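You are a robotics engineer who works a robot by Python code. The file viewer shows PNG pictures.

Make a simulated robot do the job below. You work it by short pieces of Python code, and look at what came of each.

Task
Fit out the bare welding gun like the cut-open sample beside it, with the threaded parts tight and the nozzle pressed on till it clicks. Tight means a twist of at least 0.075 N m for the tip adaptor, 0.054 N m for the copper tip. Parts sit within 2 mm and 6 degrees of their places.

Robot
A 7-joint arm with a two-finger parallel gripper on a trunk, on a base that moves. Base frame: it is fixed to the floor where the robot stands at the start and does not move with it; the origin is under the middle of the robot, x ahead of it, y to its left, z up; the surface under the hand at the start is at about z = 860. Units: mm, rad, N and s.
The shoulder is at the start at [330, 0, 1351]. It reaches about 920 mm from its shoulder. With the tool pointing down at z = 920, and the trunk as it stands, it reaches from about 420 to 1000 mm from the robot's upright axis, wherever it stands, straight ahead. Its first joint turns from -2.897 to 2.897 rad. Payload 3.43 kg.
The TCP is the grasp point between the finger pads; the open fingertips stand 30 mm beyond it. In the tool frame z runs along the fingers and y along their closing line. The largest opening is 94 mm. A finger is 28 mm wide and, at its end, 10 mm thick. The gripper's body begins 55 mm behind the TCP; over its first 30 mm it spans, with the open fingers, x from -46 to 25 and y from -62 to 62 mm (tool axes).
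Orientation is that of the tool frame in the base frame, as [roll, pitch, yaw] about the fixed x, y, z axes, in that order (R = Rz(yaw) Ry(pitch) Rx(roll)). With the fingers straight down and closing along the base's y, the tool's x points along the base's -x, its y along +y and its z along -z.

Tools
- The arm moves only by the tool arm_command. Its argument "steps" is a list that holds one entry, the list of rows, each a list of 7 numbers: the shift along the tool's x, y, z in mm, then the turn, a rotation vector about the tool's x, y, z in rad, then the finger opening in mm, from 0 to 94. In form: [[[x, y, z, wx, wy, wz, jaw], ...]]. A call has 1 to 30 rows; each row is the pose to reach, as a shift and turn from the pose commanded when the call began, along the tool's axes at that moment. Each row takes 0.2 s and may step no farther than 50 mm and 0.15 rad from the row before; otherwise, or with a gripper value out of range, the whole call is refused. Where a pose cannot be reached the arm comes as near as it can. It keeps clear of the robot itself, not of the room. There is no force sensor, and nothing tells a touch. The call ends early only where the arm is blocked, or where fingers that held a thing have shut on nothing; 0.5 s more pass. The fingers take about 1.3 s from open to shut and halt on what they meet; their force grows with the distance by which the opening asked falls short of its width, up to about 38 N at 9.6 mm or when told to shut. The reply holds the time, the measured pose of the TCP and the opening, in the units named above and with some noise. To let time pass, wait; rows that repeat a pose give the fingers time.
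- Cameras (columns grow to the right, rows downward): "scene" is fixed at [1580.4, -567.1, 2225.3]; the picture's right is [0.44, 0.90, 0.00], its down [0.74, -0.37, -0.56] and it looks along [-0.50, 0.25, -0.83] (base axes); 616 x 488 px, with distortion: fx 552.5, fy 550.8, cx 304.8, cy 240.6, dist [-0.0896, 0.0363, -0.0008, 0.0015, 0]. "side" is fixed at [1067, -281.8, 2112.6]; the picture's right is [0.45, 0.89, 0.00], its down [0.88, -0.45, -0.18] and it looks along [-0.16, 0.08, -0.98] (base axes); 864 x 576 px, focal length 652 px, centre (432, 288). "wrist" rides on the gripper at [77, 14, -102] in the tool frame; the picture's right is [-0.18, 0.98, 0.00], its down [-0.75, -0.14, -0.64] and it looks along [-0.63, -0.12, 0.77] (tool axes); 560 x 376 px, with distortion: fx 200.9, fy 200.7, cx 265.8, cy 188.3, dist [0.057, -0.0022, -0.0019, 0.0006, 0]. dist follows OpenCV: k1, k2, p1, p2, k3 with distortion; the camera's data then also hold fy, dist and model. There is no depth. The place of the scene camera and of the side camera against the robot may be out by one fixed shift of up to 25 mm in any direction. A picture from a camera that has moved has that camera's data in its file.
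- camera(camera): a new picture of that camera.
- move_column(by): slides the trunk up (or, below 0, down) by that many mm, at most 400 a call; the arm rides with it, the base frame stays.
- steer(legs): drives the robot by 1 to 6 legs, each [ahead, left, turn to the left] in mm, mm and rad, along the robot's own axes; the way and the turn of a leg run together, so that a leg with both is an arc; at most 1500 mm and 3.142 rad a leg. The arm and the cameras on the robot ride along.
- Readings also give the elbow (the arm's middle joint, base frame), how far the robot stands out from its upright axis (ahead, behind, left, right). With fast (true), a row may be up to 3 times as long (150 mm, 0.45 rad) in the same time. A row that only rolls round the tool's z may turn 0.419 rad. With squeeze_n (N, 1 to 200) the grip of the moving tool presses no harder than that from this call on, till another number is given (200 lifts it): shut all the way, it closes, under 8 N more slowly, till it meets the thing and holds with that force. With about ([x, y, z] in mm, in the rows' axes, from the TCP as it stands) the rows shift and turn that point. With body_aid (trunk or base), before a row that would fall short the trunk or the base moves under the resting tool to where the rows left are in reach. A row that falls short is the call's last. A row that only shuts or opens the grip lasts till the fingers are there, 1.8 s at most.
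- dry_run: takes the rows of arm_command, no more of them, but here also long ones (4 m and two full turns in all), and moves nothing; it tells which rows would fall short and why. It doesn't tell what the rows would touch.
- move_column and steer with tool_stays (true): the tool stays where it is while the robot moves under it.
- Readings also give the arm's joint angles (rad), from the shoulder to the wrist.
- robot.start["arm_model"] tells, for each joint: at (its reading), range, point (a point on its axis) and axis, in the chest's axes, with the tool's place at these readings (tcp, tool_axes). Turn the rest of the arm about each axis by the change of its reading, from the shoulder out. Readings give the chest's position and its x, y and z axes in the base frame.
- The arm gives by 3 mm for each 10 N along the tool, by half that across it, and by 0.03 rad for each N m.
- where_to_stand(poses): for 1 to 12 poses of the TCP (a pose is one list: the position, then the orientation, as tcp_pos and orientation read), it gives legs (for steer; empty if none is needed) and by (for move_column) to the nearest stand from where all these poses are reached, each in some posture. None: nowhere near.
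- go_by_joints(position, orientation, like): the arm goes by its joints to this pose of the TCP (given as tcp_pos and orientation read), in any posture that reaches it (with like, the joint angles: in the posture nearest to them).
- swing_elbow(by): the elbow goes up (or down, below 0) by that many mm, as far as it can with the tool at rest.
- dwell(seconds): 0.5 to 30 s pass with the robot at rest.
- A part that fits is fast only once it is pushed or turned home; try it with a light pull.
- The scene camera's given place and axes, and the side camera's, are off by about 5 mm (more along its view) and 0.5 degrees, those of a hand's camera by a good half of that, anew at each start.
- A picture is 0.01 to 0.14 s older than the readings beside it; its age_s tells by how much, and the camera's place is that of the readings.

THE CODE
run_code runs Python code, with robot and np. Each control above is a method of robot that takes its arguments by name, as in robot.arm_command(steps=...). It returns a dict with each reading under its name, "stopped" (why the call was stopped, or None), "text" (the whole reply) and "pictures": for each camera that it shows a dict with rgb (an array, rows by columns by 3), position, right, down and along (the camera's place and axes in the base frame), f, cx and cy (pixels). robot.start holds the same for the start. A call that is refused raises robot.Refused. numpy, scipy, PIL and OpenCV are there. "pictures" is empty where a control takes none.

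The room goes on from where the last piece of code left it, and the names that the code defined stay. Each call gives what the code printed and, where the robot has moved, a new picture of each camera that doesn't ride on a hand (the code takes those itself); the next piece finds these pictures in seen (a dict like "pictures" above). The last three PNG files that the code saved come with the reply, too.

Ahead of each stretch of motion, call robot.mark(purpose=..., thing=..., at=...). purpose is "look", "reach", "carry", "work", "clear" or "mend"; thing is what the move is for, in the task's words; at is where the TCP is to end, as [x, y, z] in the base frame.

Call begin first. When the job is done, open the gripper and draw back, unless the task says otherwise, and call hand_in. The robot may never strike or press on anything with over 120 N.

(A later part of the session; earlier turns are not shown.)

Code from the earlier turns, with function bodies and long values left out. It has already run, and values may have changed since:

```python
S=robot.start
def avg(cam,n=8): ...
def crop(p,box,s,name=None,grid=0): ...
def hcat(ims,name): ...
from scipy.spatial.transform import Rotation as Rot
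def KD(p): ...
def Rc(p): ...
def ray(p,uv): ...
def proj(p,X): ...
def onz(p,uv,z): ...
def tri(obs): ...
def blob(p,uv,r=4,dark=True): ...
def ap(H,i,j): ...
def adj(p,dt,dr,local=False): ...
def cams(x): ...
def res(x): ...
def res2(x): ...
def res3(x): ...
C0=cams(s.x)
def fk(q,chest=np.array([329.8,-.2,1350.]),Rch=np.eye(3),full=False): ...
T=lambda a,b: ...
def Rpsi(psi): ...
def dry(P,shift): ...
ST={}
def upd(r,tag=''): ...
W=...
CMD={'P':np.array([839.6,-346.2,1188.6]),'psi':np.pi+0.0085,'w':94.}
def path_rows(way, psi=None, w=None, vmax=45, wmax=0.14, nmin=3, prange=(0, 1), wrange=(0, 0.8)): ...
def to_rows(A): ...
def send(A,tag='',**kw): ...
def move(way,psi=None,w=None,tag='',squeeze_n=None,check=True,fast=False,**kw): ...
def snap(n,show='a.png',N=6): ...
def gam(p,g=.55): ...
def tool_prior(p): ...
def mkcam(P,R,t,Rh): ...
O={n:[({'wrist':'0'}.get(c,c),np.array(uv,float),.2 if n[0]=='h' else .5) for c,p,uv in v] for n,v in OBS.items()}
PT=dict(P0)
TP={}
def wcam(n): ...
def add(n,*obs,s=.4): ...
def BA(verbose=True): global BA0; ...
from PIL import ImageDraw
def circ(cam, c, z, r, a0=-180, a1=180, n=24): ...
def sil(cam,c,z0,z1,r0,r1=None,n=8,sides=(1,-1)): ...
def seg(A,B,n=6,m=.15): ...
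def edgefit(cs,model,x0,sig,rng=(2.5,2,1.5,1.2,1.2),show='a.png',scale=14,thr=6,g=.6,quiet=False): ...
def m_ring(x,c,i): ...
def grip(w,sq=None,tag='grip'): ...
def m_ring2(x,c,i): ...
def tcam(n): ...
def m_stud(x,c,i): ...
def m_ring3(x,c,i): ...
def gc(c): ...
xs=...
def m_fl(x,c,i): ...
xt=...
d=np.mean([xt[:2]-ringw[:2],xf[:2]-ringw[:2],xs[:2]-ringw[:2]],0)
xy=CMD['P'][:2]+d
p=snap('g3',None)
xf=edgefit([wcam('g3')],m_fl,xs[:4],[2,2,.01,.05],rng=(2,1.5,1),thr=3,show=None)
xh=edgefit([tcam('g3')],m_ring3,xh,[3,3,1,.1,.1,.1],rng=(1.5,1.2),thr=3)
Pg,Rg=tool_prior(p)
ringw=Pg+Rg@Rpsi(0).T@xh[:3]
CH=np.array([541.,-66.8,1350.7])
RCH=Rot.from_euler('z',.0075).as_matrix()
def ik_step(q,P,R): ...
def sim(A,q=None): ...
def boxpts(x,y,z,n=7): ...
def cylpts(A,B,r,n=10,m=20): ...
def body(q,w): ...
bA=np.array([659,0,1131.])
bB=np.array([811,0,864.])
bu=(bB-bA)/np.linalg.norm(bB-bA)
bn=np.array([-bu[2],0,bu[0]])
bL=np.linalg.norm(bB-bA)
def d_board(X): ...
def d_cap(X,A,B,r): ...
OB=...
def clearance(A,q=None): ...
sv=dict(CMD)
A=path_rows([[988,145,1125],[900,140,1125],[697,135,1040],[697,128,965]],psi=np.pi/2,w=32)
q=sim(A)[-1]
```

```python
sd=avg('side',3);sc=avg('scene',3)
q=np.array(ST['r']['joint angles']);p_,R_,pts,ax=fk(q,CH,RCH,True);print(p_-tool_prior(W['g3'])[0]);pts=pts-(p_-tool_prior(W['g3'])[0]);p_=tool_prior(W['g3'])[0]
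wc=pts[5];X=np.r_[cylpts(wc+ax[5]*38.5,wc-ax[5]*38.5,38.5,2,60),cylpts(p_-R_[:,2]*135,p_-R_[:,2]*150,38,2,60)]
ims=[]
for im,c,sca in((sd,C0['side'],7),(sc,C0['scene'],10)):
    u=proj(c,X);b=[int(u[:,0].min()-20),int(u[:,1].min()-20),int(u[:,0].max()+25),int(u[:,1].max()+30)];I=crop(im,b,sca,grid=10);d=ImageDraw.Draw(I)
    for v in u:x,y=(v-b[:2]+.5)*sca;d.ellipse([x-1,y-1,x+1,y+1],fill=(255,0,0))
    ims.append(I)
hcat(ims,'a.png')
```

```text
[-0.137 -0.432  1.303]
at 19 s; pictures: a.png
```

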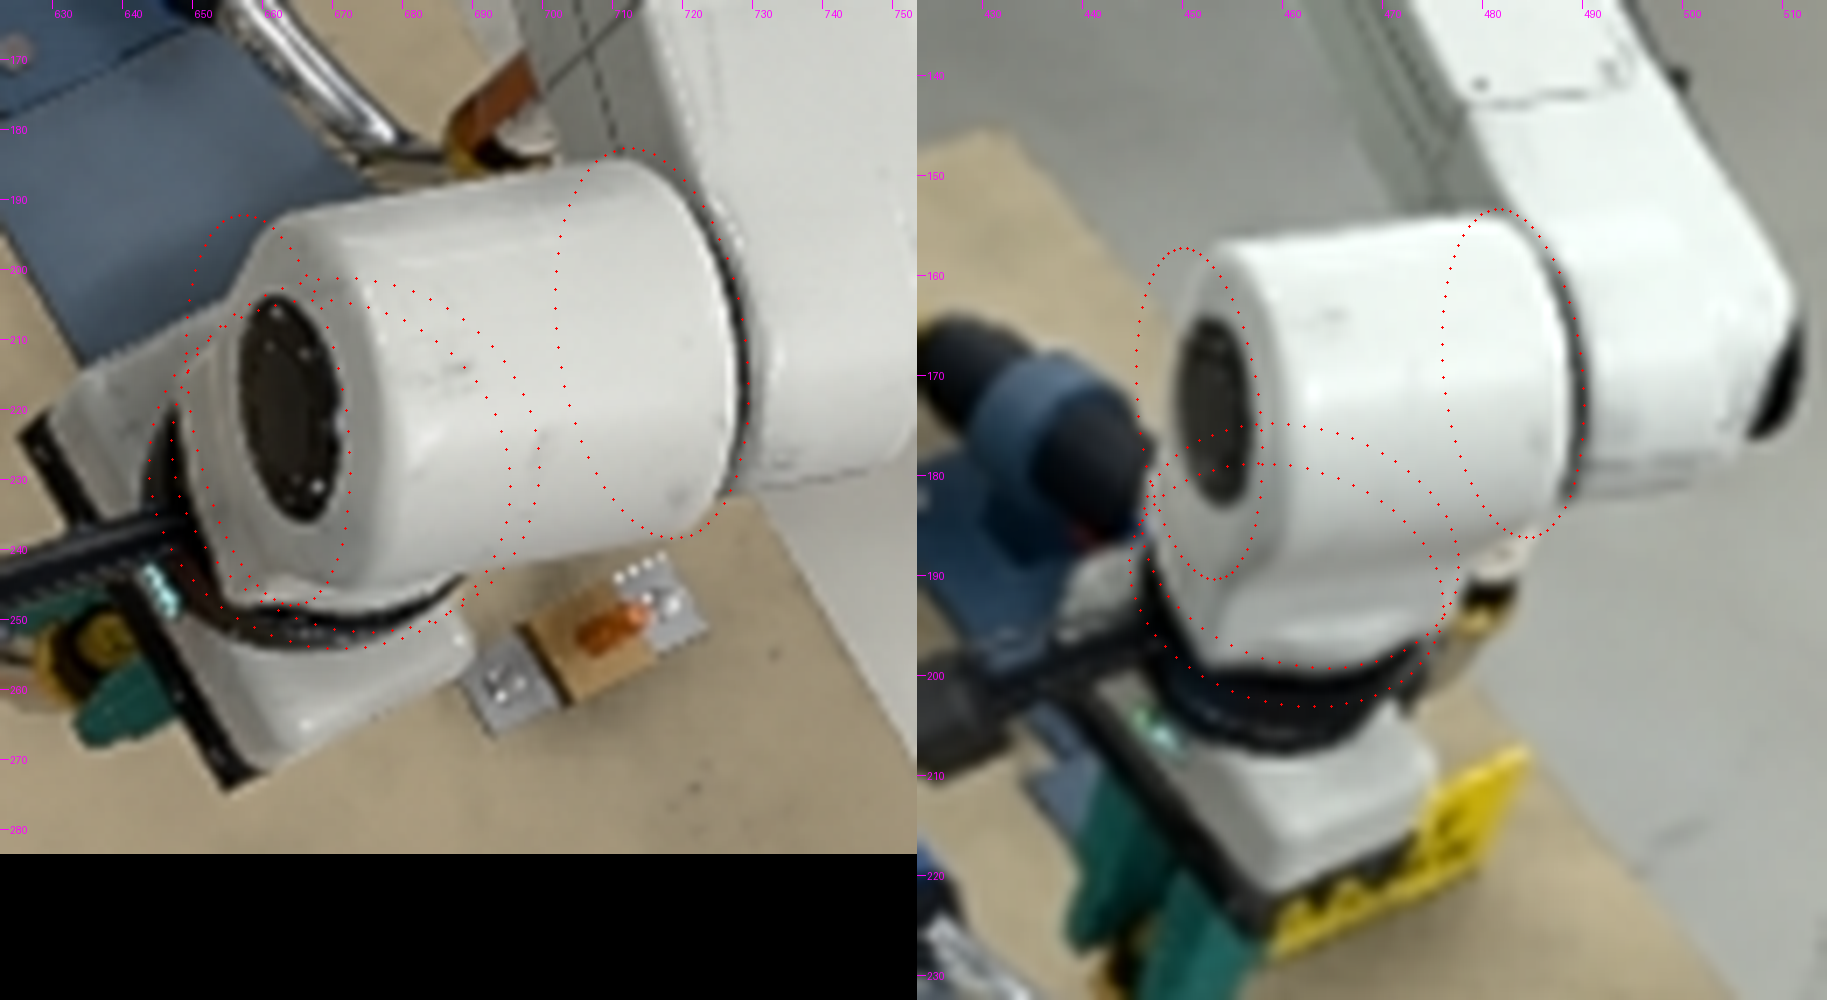

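```python
robot.mark(purpose='clear',thing='black insulator ring on the welding gun',at=[935,145,1120])
A0=np.array([[*CMD['P'],CMD['psi'],38.]]);CMD['w']=38.
A=path_rows([[*CMD['P'][:2],1100],[*CMD['P'][:2],1122],[935,145,1120]],psi=np.pi+.25,prange=(.2,1))
clearance(A)
send(np.r_[A0,A],'leave')
p=snap('g4','b.png');crop(gam(p,.8),(215,130,315,220),10,'a.png',grid=10)
```

```text
14 rows; end q [-1.396  1.451  1.532  1.783 -1.462 -1.634 -0.623] elbow [ 639.102  290.373 1308.235] qmin [-1.396  1.33   1.499  1.578 -1.462 -1.65  -1.867] qmax [-1.265  1.451  1.539  1.783 -1.33  -1.604 -0.623]
[(('stud', 'fing'), (-11.1, 0)), (('gun', 'fing'), (26.9, 0))]
leave t 22.7 P [936.5, 144.0, 1121.3] o [3.14, -0.001, -2.893] w 38.6 q [-1.391, 1.414, 1.492, 1.78, -1.433, -1.681, -0.618] elbow [639.7, 288.7, 1298.5] chest [541.2, -66.5, 1350.6]  
   meas-cmd [ 1.5 -1.   1.3] rot [ 0.001  0.001 -0.001] rows 15
at 23 s; pictures: scene, side, b.png, a.png
```

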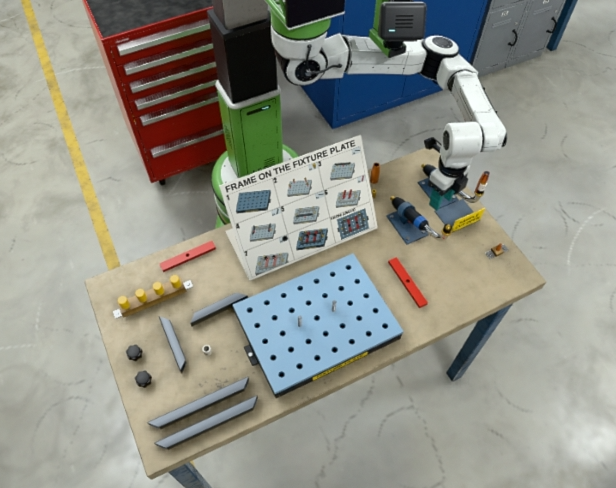

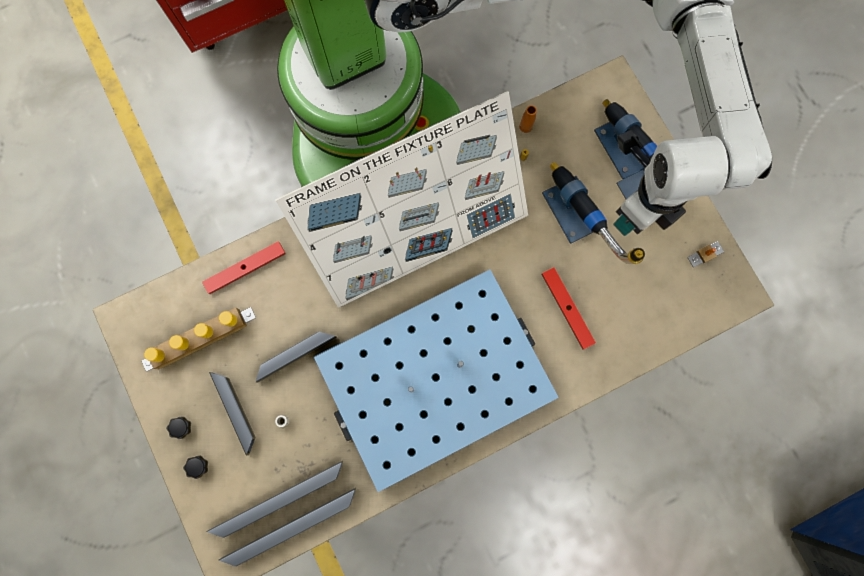

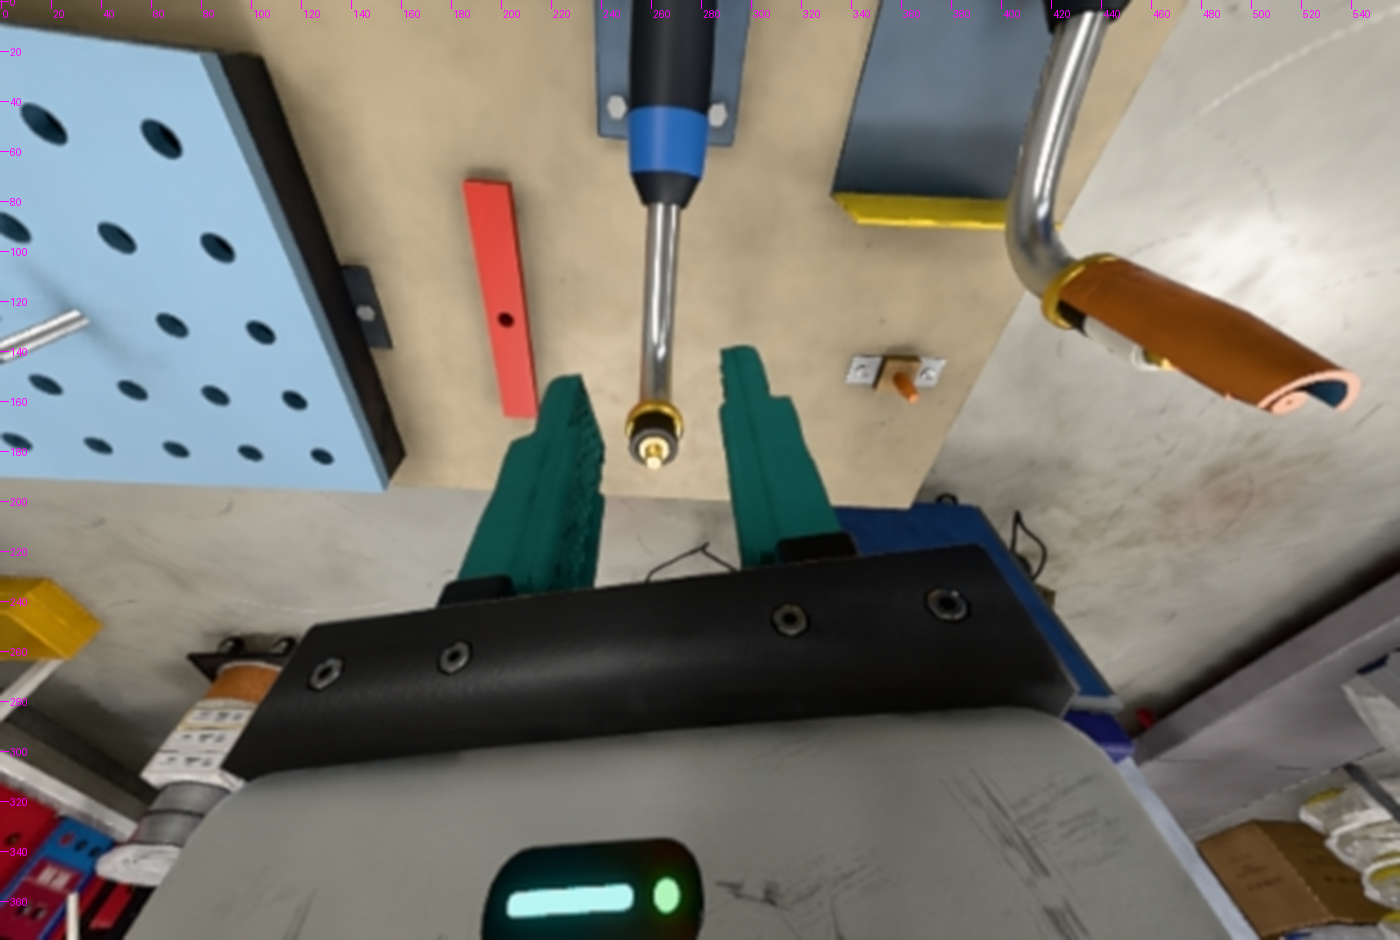

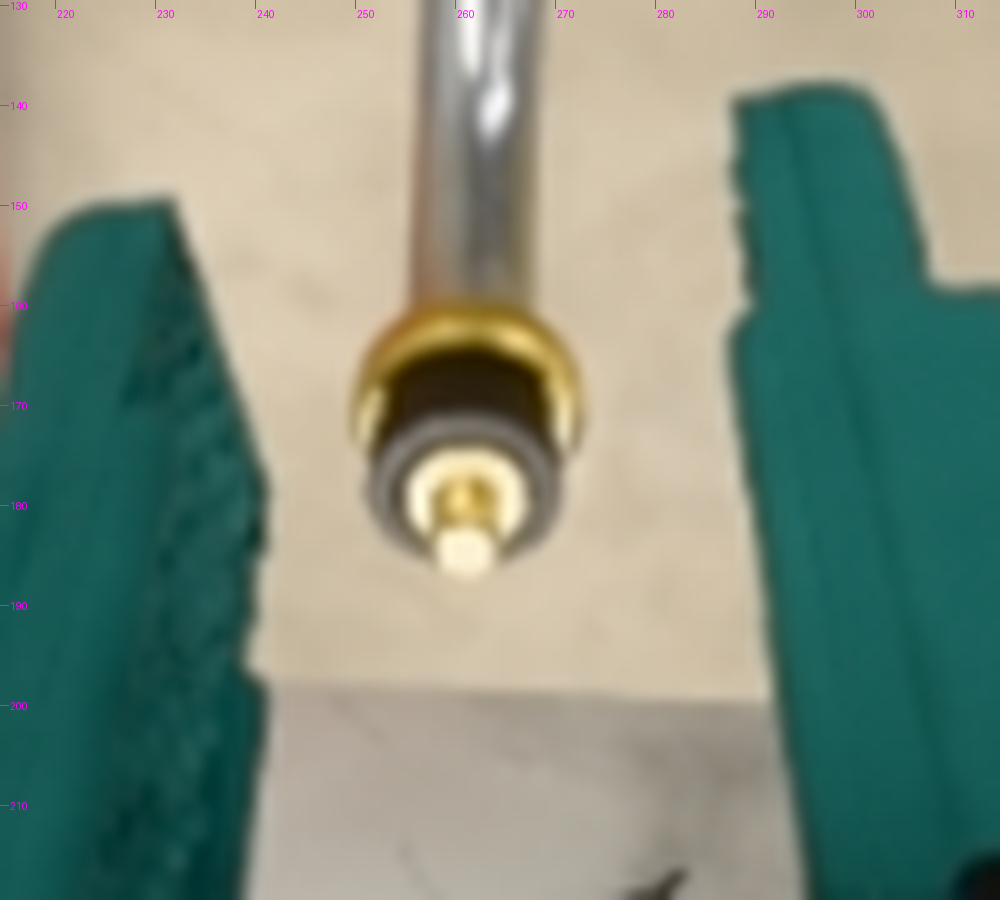

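```python
c=wcam('g4')
for n in ['h50','h60','h51','h61','h52','h62','h33','h43','h53','h63','h34','h44','h54','h64']:
    u0=proj(c,PT[n]);u=blob(c,u0,{'0':12,'1':10}.get(n[2],8))
    if np.linalg.norm(u-u0)<1.5:O[n].append(('g4',u,.25))
add('red2',('g4',blob(c,(202,127.5),5)));add('bolt1',('g4',(246.3,42.3)));add('stud',('g4',(261.1,184.6)),('g3',(262,178.8)),('g2',proj(wcam('g2'),xt[:3])),s=.2);add('tip',('g4',(364.7,158.8)));add('samp',('g4',(515.3,160.3)))
BA(False);print([(n,PT[n]) for n in('stud','tip','samp','adap')],[(c,(proj(gc(c),PT['stud'])-uv).round(1)) for c,uv,_ in O['stud']])
crop(gam(W['g4'],.8),(405,90,555,175),8,'c.png',grid=10)
robot.mark(purpose='reach',thing='tip adaptor',at=[697,108,901])
way=[[800,142,1110],[699,133,1040],[699,124,960]]
clearance(path_rows(way,psi=np.pi/2,w=32))
move(way,psi=np.pi/2,w=32,wrange=(0,.01),tag='over adaptor')
p=snap('ad1','b.png');u=proj(wcam('ad1'),PT['adap']).astype(int);crop(gam(p,.8),(u[0]-30,u[1]-35,u[0]+30,u[1]+25),14,'a.png',grid=10)
```

```text
cost 33.08461770518045 {'pri': 0.64, 'pose': 0.37, '0': 0.38, 'a': 0.34, 'g1': 0.49, 'g2': 0.23, 'g3': 0.13, 'g4': 0.22, 'ring1': 0.28, 'ring2': 0.22, 'ring3': 0.41, 'side': 0.34, 'scene': 0.32, 'fing': 0.95, 'pl': 0.11}
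he t [ 79.295  16.543 -99.671] sd [0.213 0.65  0.967] rot [-0.655  2.804  4.162] [1.179 1.143 1.044] finger [-0.312  0.888 -0.234]
[('stud', array([ 990.1  ,  145.674, 1052.244])), ('tip', array([1039.822,  335.661,  901.248])), ('samp', array([ 919.672,  306.356, 1103.972])), ('adap', array([696.659, 108.569, 890.262]))] [('side', array([ 1.3, -0.3])), ('scene', array([ 0.3, -0.5])), ('0', array([0.2, 0.4])), ('g1', array([-0.1, -0.1])), ('g4', array([-0. , -0.1])), ('g3', array([-0.,  0.])), ('g2', array([ 0. , -0.1]))]
16 rows; end q [-1.993  1.376  2.086  2.282 -1.075 -1.329  1.176] elbow [ 420.294  274.479 1260.967] qmin [-2.026  1.37   1.497  1.793 -1.437 -1.678 -0.592] qmax [-1.402  1.413  2.086  2.34  -1.075 -1.329  1.176]
[(('noz', 'fing'), (17.3, 14)), (('board', 'box'), (18.6, 12)), (('board', 'body'), (25.7, 10)), (('gun', 'fing'), (26.8, 15)), (('board', 'fl'), (28.8, 15)), (('board', 'j6'), (33.8, 15))]
over adaptor t 26.4 P [700.2, 123.9, 962.7] o [-3.141, -0.002, 1.569] w 31.7 q [-1.984, 1.384, 2.082, 2.286, -1.08, -1.328, 1.169] elbow [422.6, 275.7, 1266.6] chest [541.1, -66.5, 1350.7]  
   meas-cmd [ 1.2 -0.1  2.7] rot [ 0.002  0.001 -0.002] rows 16
at 26 s; pictures: scene, side, c.png, b.png, a.png
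```

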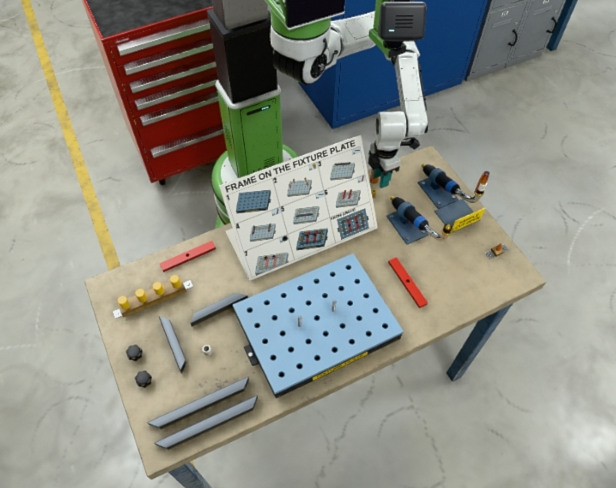

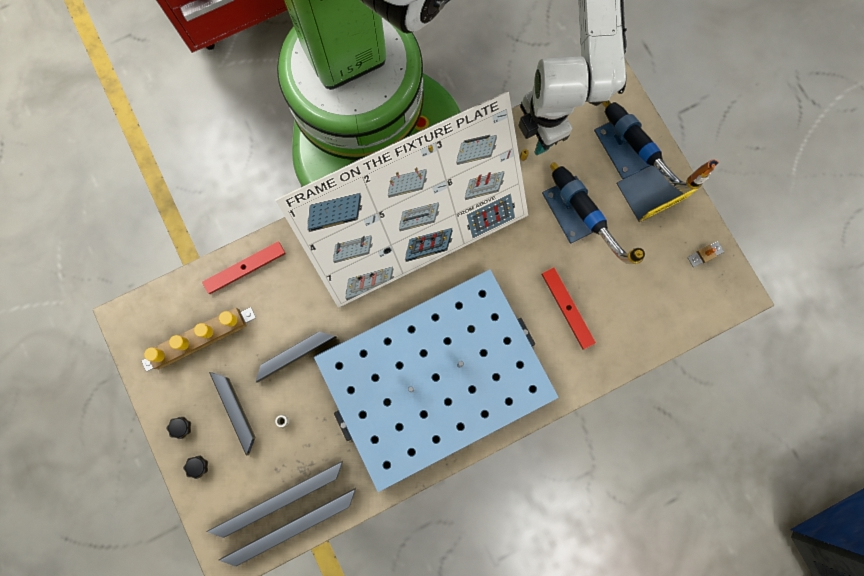

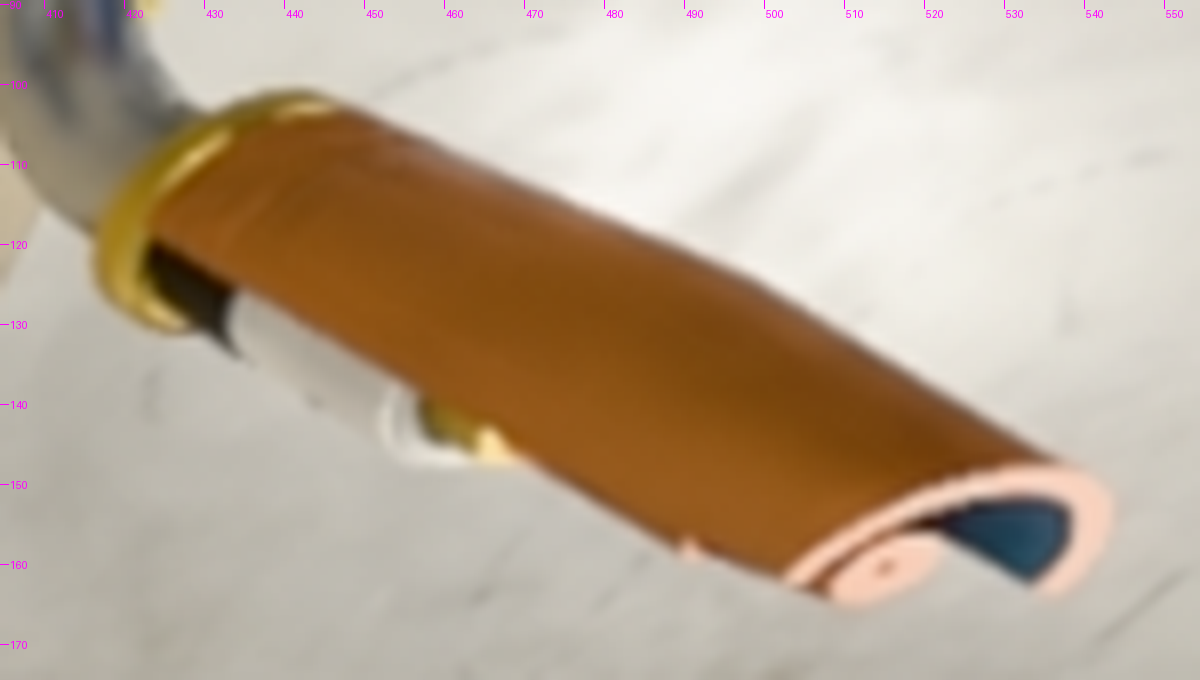

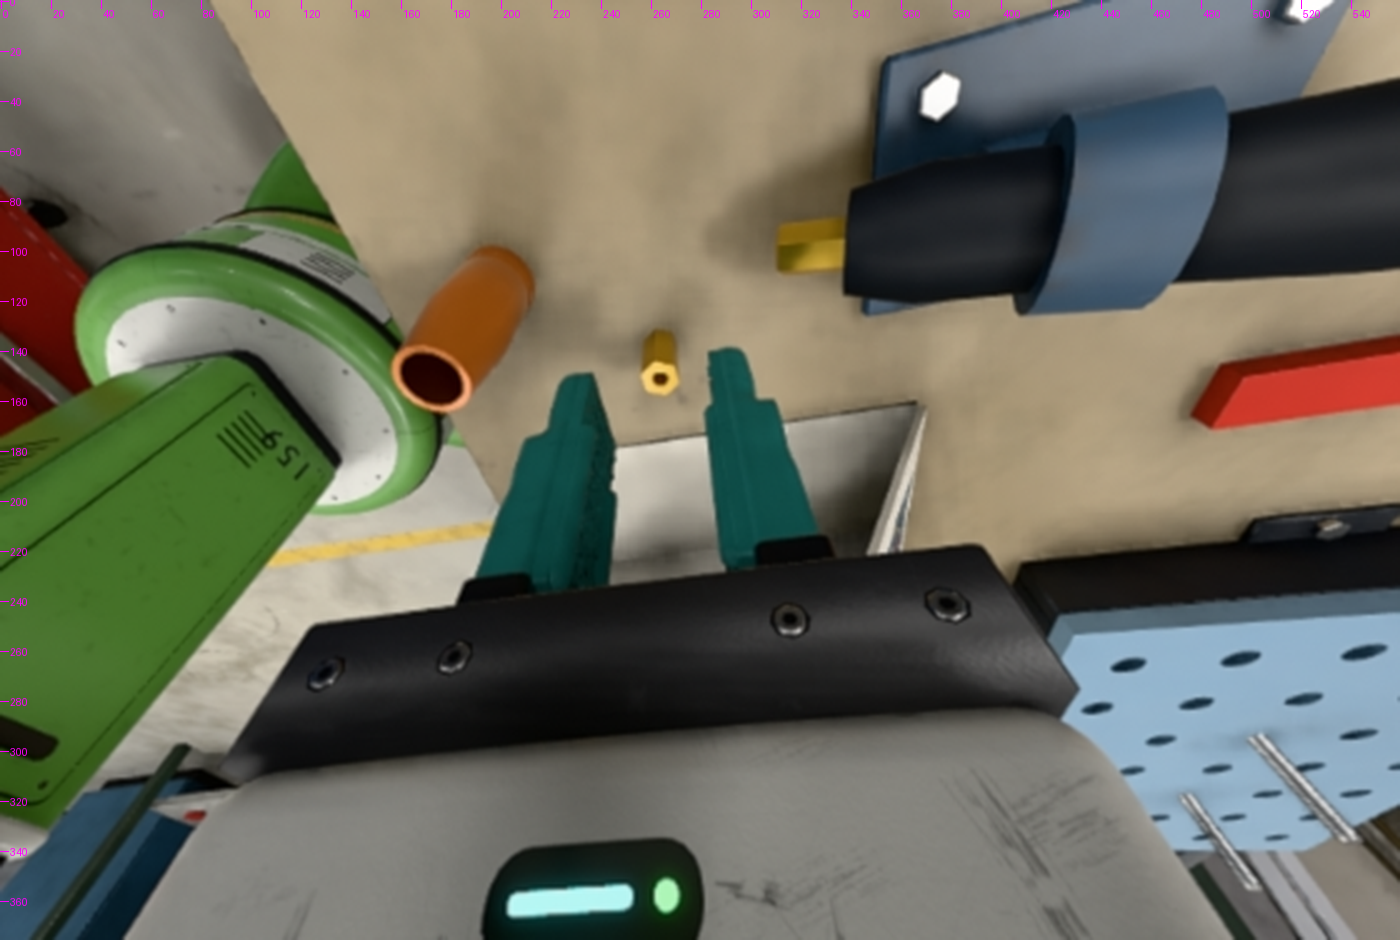

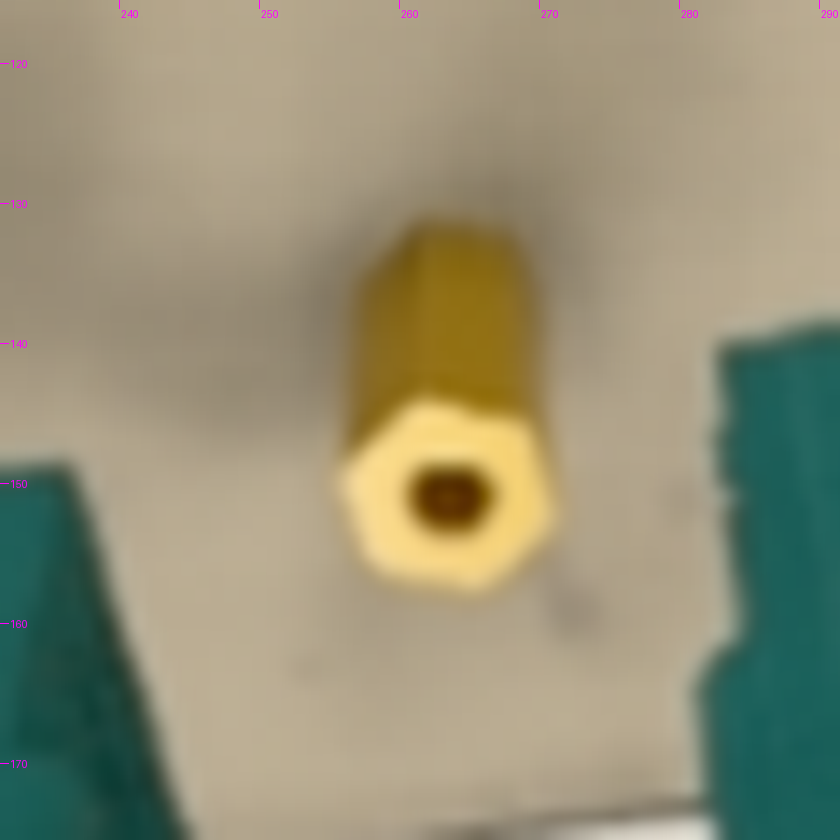

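```python
c=wcam('ad1')
for n,uv in dict(h60=(1128,665),h61=(1241,659),h62=(1364,652.5),h50=(1097,708.5),h51=(1196.5,704),h52=(1303.5,699.5),h41=(1161,740.5),h31=(1131,771),h32=(1217,769)).items():
    u=np.array(uv)/2.5-.5;print(n,(proj(c,PT[n])-u).round(1),end=' ');O[n].append(('ad1',u,.5))
add('adap',('ad1',blob(c,(263.6,151),4)),s=.2);add('noz',('ad1',(172.4,150.6)))
BA(False);print(PT['adap'],PT['noz'],PT['stud'],TP['ad1'][0]-CMD['P'])
def hexv(c,af,th,z):
    a=th+np.arange(7)*np.pi/3;r=af/np.sqrt(3);return np.c_[c[0]+r*np.cos(a),c[1]+r*np.sin(a),np.full(7,z)]
def m_hex(x,c,i):
    cx,cy,z0,z1,af,th,rh=x;V=hexv(x,af,th,z1);B=hexv(x,af,th,z0)
    b=np.arctan2(c['position'][1]-cy,c['position'][0]-cx);k=int(np.round((b-TH0)/(np.pi/3)))
    return np.concatenate([seg(V[j],V[j+1],4,.25) for j in range(6)]+[seg(B[(k-1)%6],B[k%6],4,.25),seg(B[k%6],B[(k+1)%6],4,.25),circ(c,x,z1,rh,n=12)])
c=wcam('ad1');v=onz(c,(261.8,143.8),PT['adap'][2])-PT['adap'];TH0=np.arctan2(v[1],v[0]);print(np.degrees(TH0))
xa=edgefit([c,wcam('0')],m_hex,[*PT['adap'][:2],860,PT['adap'][2],12.5,TH0,2.7],[2,2,.5,2,1,.2,1],rng=(1.5,1.2,1),thr=3);print(np.degrees(xa[5]))
```

```text
h60 [-0.9 -0.9] h61 [-1.5 -1.2] h62 [-1.8 -1.3] h50 [-0.7 -1.2] h51 [-1.2 -1.2] h52 [-1.5 -1.3] h41 [-1.1 -1.2] h31 [-0.6 -1.3] h32 [-1.1 -1.3] cost 36.31541903634515 {'pri': 0.66, 'pose': 0.43, '0': 0.38, 'a': 0.34, 'ad1': 0.23, 'g1': 0.53, 'g2': 0.24, 'g3': 0.14, 'g4': 0.23, 'ring1': 0.28, 'ring2': 0.21, 'ring3': 0.41, 'side': 0.35, 'scene': 0.33, 'fing': 0.94, 'pl': 0.11}
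he t [ 79.264  16.663 -99.711] sd [0.201 0.647 0.918] rot [-0.4    1.943  3.809] [1.126 1.059 1.011] finger [-0.306  0.903 -0.223]
[697.079 108.888 889.758] [639.829 146.185 935.865] [ 990.11   145.561 1052.342] [0.853 0.372 2.086]
91.84875063471384
fit [697.005 108.872 860.437 889.776  13.481   1.667   2.747] sd [0.057 0.054 0.196 0.096 0.102 0.03  0.071] rms px 0.16 used [(44, 44), (44, 44)]
95.5388063488072
at 26 s; pictures: a.png
```

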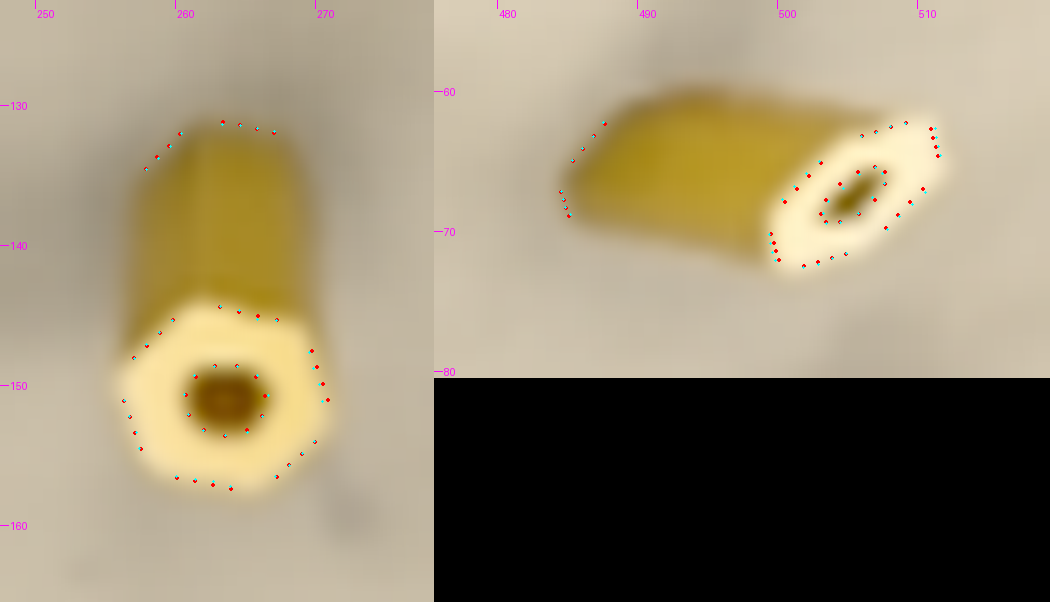

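```python
way=[[697,120,932],[696.2,108.5,918],[696.2,108.5,898.4]]
clearance(path_rows(way,psi=xa[5],w=26,vmax=8))
move(way,psi=xa[5],w=26,wrange=(0,.01),prange=(0,.7),vmax=18,tag='at adaptor')
p=snap('ad2','b.png');print(tool_prior(p)[0])
TH0=0
xt=edgefit([tcam('ad2')],m_hex,[0,0,xa[2]-tool_prior(p)[0][2],xa[3]-tool_prior(p)[0][2],13.3,0,2.8],[3,3,.5,.1,1,.2,1],rng=(2.5,2,1.5,1.2,1),thr=3)
```

```text
12 rows; end q [-1.996  1.256  2.205  2.2   -0.921 -1.294  1.079] elbow [ 423.162  259.937 1214.975] qmin [-1.996  1.256  2.091  2.2   -1.074 -1.323  1.079] qmax [-1.989  1.379  2.205  2.281 -0.921 -1.294  1.169]
[(('board', 'j6'), (6.8, 11)), (('board', 'box'), (6.9, 8)), (('board', 'fl'), (12.1, 10)), (('noz', 'body'), (13.6, 11)), (('noz', 'fing'), (17.8, 0)), (('gun', 'fing'), (21.1, 4)), (('board', 'body'), (26.2, 8)), (('gun', 'body'), (33.2, 11))]
at adaptor t 27.9 P [696.1, 107.7, 898.9] o [-3.14, 0.001, 1.663] w 27.3 q [-1.986, 1.265, 2.206, 2.199, -0.927, -1.288, 1.073] elbow [426.2, 261.3, 1217.4] chest [541.2, -66.5, 1350.7]  
   meas-cmd [-0.1 -0.8  0.5] rot [-0.001  0.001 -0.004] rows 6
[696.588 108.727 899.363]
fit [ -0.708  -0.583 -39.753  -9.564  13.085   0.007   2.995] sd [0.091 0.048 0.281 0.103 0.085 0.027 0.06 ] rms px 0.1 used [(44, 44)]
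at 28 s; pictures: scene, side, b.png, a.png
```

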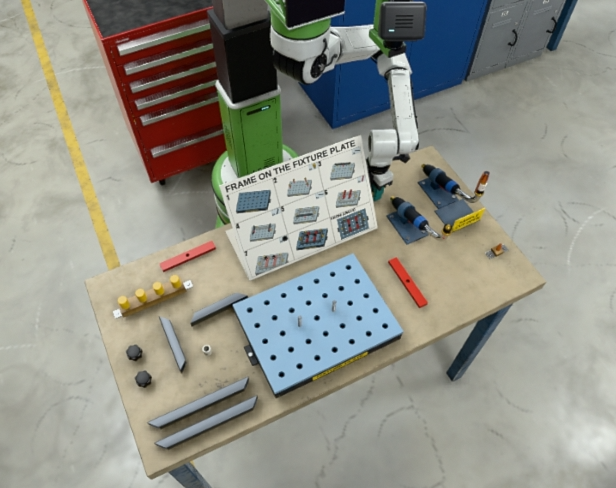

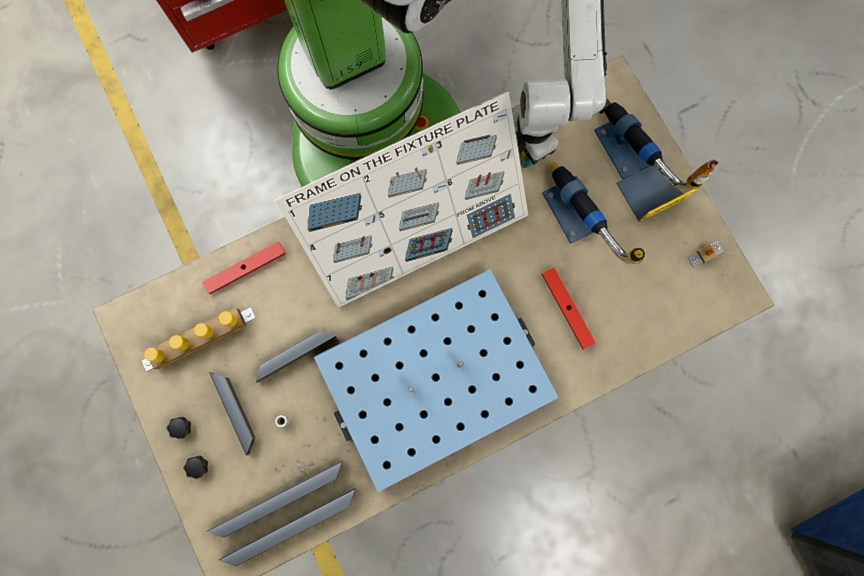

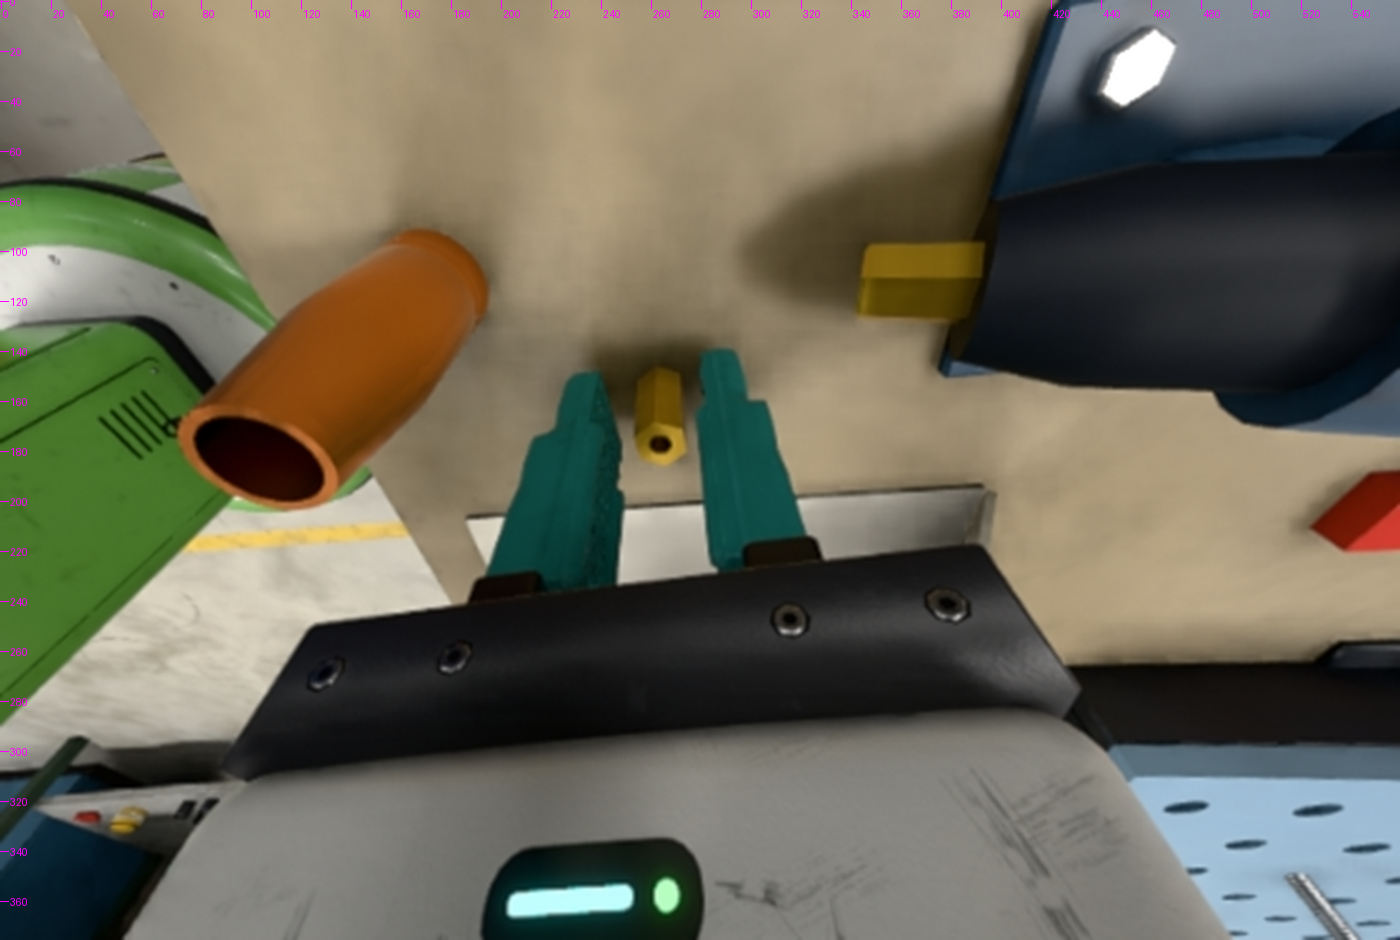

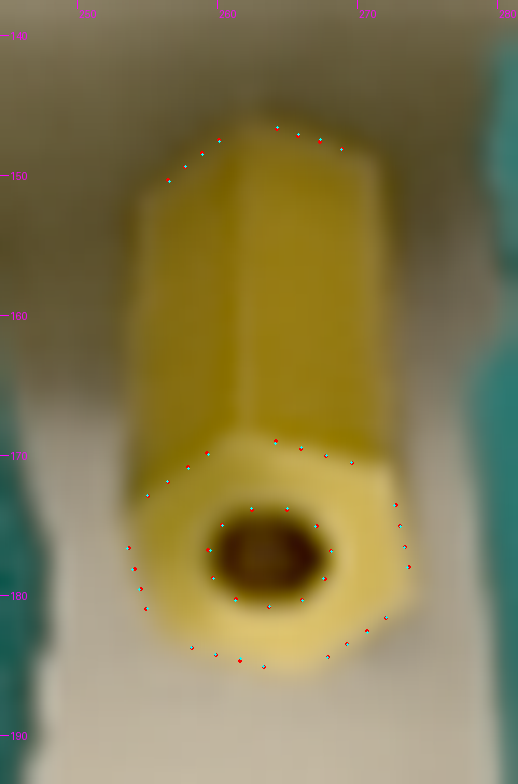

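```python
def h2w(v,psi=None):
    psi=CMD['psi'] if psi is None else psi
    return Rot.from_euler('z',psi).apply(np.r_[v[0],v[1],0])
P=CMD['P']+h2w([-.6,-.6])
send(np.array([[*P,CMD['psi'],19],[*P,CMD['psi'],9]]),'grip adaptor',squeeze_n=7.5)
p=snap('ad3',None);crop(gam(p,.8),(215,120,315,210),9,'b.png',grid=10);print(tool_prior(p)[0])
def m_hexh(x,c,i):
    cx,cy,z0,h,af,th,rh,tx,ty=x;top=[cx+tx,cy+ty];V=hexv(top,af,th,z0+h);B=hexv(x,af,th,z0)
    return np.concatenate([seg(V[j],V[j+1],4,.25) for j in (0,2,5)]+[seg(B[5],B[0],4,.25),seg(B[0],B[1],4,.25),circ(c,top,z0+h,rh,-30,210,n=12),seg(B[1],B[1]+(V[1]-B[1])*.5,4)])
xh=edgefit([tcam('ad3')],m_hexh,[0,0,-39.5,30.1,13.05,0,3,0,0],[3,3,.3,.05,.1,.05,.2,1,1],rng=(2,1.5,1.2,1),thr=3)
```

```text
grip adaptor t 29.5 P [696.8, 108.0, 898.0] o [-3.14, 0.001, 1.663] w 13.8 q [-1.983, 1.264, 2.206, 2.199, -0.927, -1.29, 1.072] elbow [427.7, 262.7, 1215.8] chest [541.1, -66.5, 1350.7]  
   meas-cmd [-0.055  0.039 -0.4  ] rot [-0.001  0.001 -0.004] rows 2
[697.307 108.463 898.322]
fit [ -0.006   0.045 -39.51   30.1    13.037   0.017   3.012  -0.173   0.063] sd [0.218 0.172 0.297 0.05  0.094 0.04  0.07  0.189 0.207] rms px 0.08 used [(31, 36)]
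at 30 s; pictures: scene, side, b.png, a.png
```

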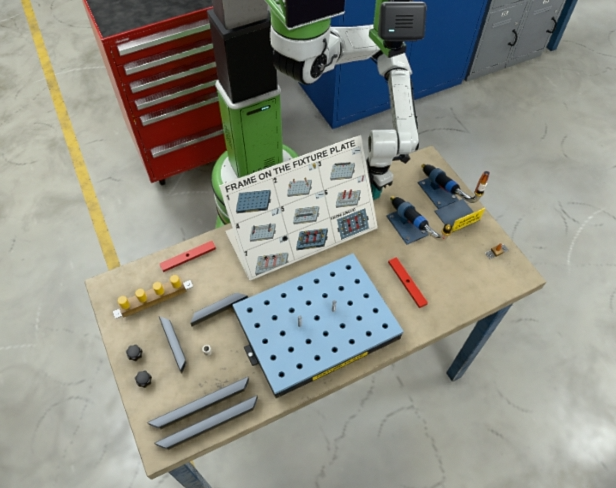

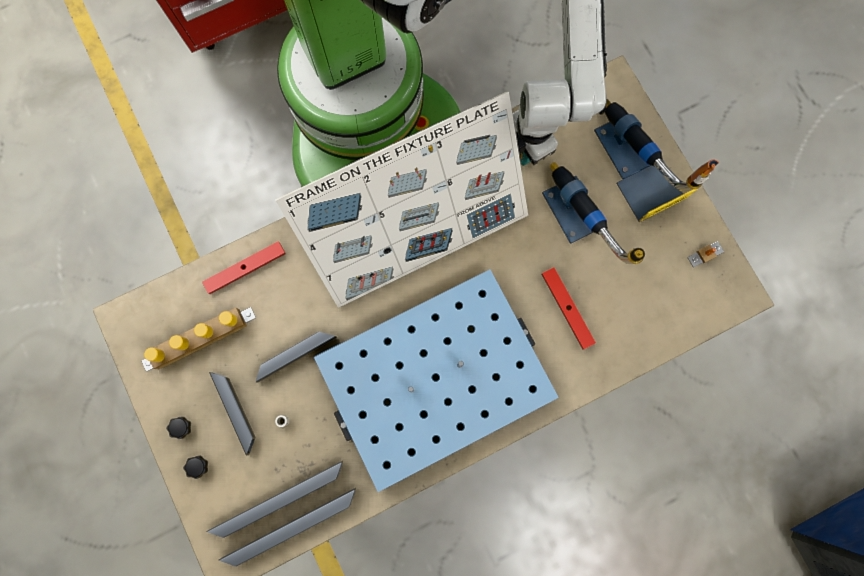

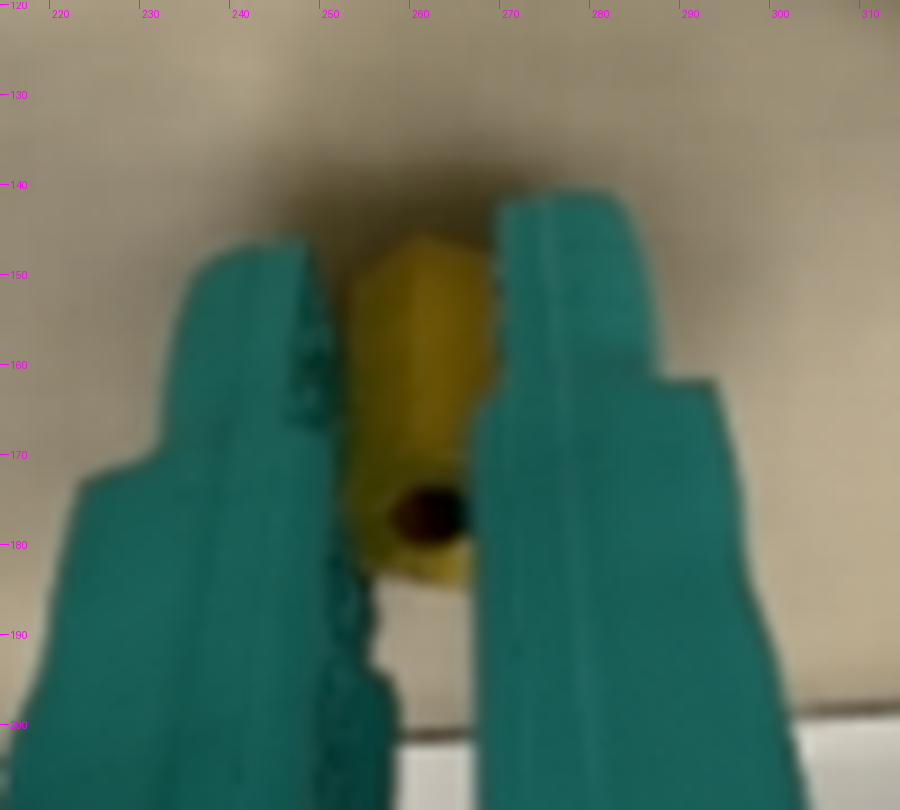

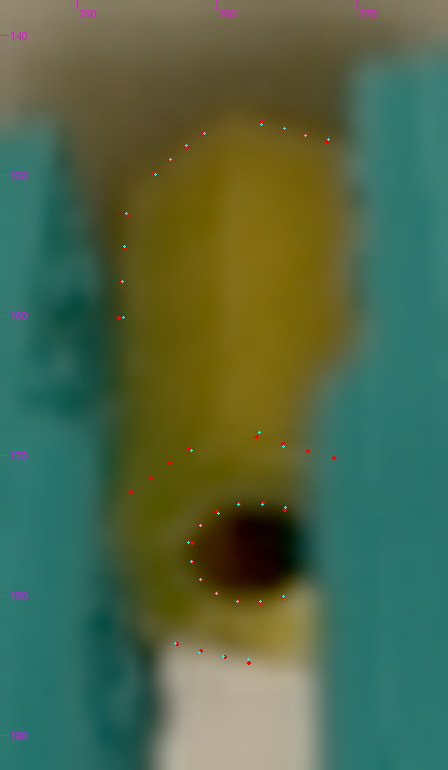

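```python
robot.mark(purpose='carry',thing='tip adaptor',at=[990,145.6,1085])
way=[[*CMD['P'][:2],915],[699,128,945],[705,138,1040],[860,145,1135],[989,145.2,1135],[989,145.2,1126]]
A=path_rows(way,psi=4.3,prange=(.28,1),wmax=.148);clearance(A)
move(way,psi=4.3,prange=(.28,1),wmax=.148,tag='adaptor over stud')
p=snap('g5','b.png');crop(gam(p,.8),(215,105,315,195),10,'a.png',grid=10);print(tool_prior(p)[0])
```

```text
30 rows; end q [-1.26   1.424  1.466  1.598 -1.427 -1.679 -1.473] elbow [ 686.066  272.945 1300.716] qmin [-2.003  1.264  1.465  1.598 -1.476 -1.681 -1.473] qmax [-1.26   1.45   2.206  2.321 -0.925 -1.289  1.099]
[(('board', 'box'), (6.9, 2)), (('board', 'j6'), (7.1, 0)), (('board', 'fl'), (11.6, 0)), (('noz', 'body'), (14.9, 0)), (('board', 'body'), (25.9, 1)), (('noz', 'fing'), (27.9, 5)), (('gun', 'fing'), (30.1, 5)), (('gun', 'body'), (34.1, 0))]
adaptor over stud t 36.0 P [990.3, 144.2, 1127.2] o [3.139, 0.0, -1.987] w 13.8 q [-1.255, 1.393, 1.429, 1.597, -1.395, -1.716, -1.464] elbow [686.7, 269.2, 1290.1] chest [541.3, -66.5, 1350.5]  
   meas-cmd [ 1.3 -1.   1.2] rot [ 0.001  0.002 -0.004] rows 30
[ 990.397  143.944 1126.324]
at 36 s; pictures: scene, side, b.png, a.png
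```

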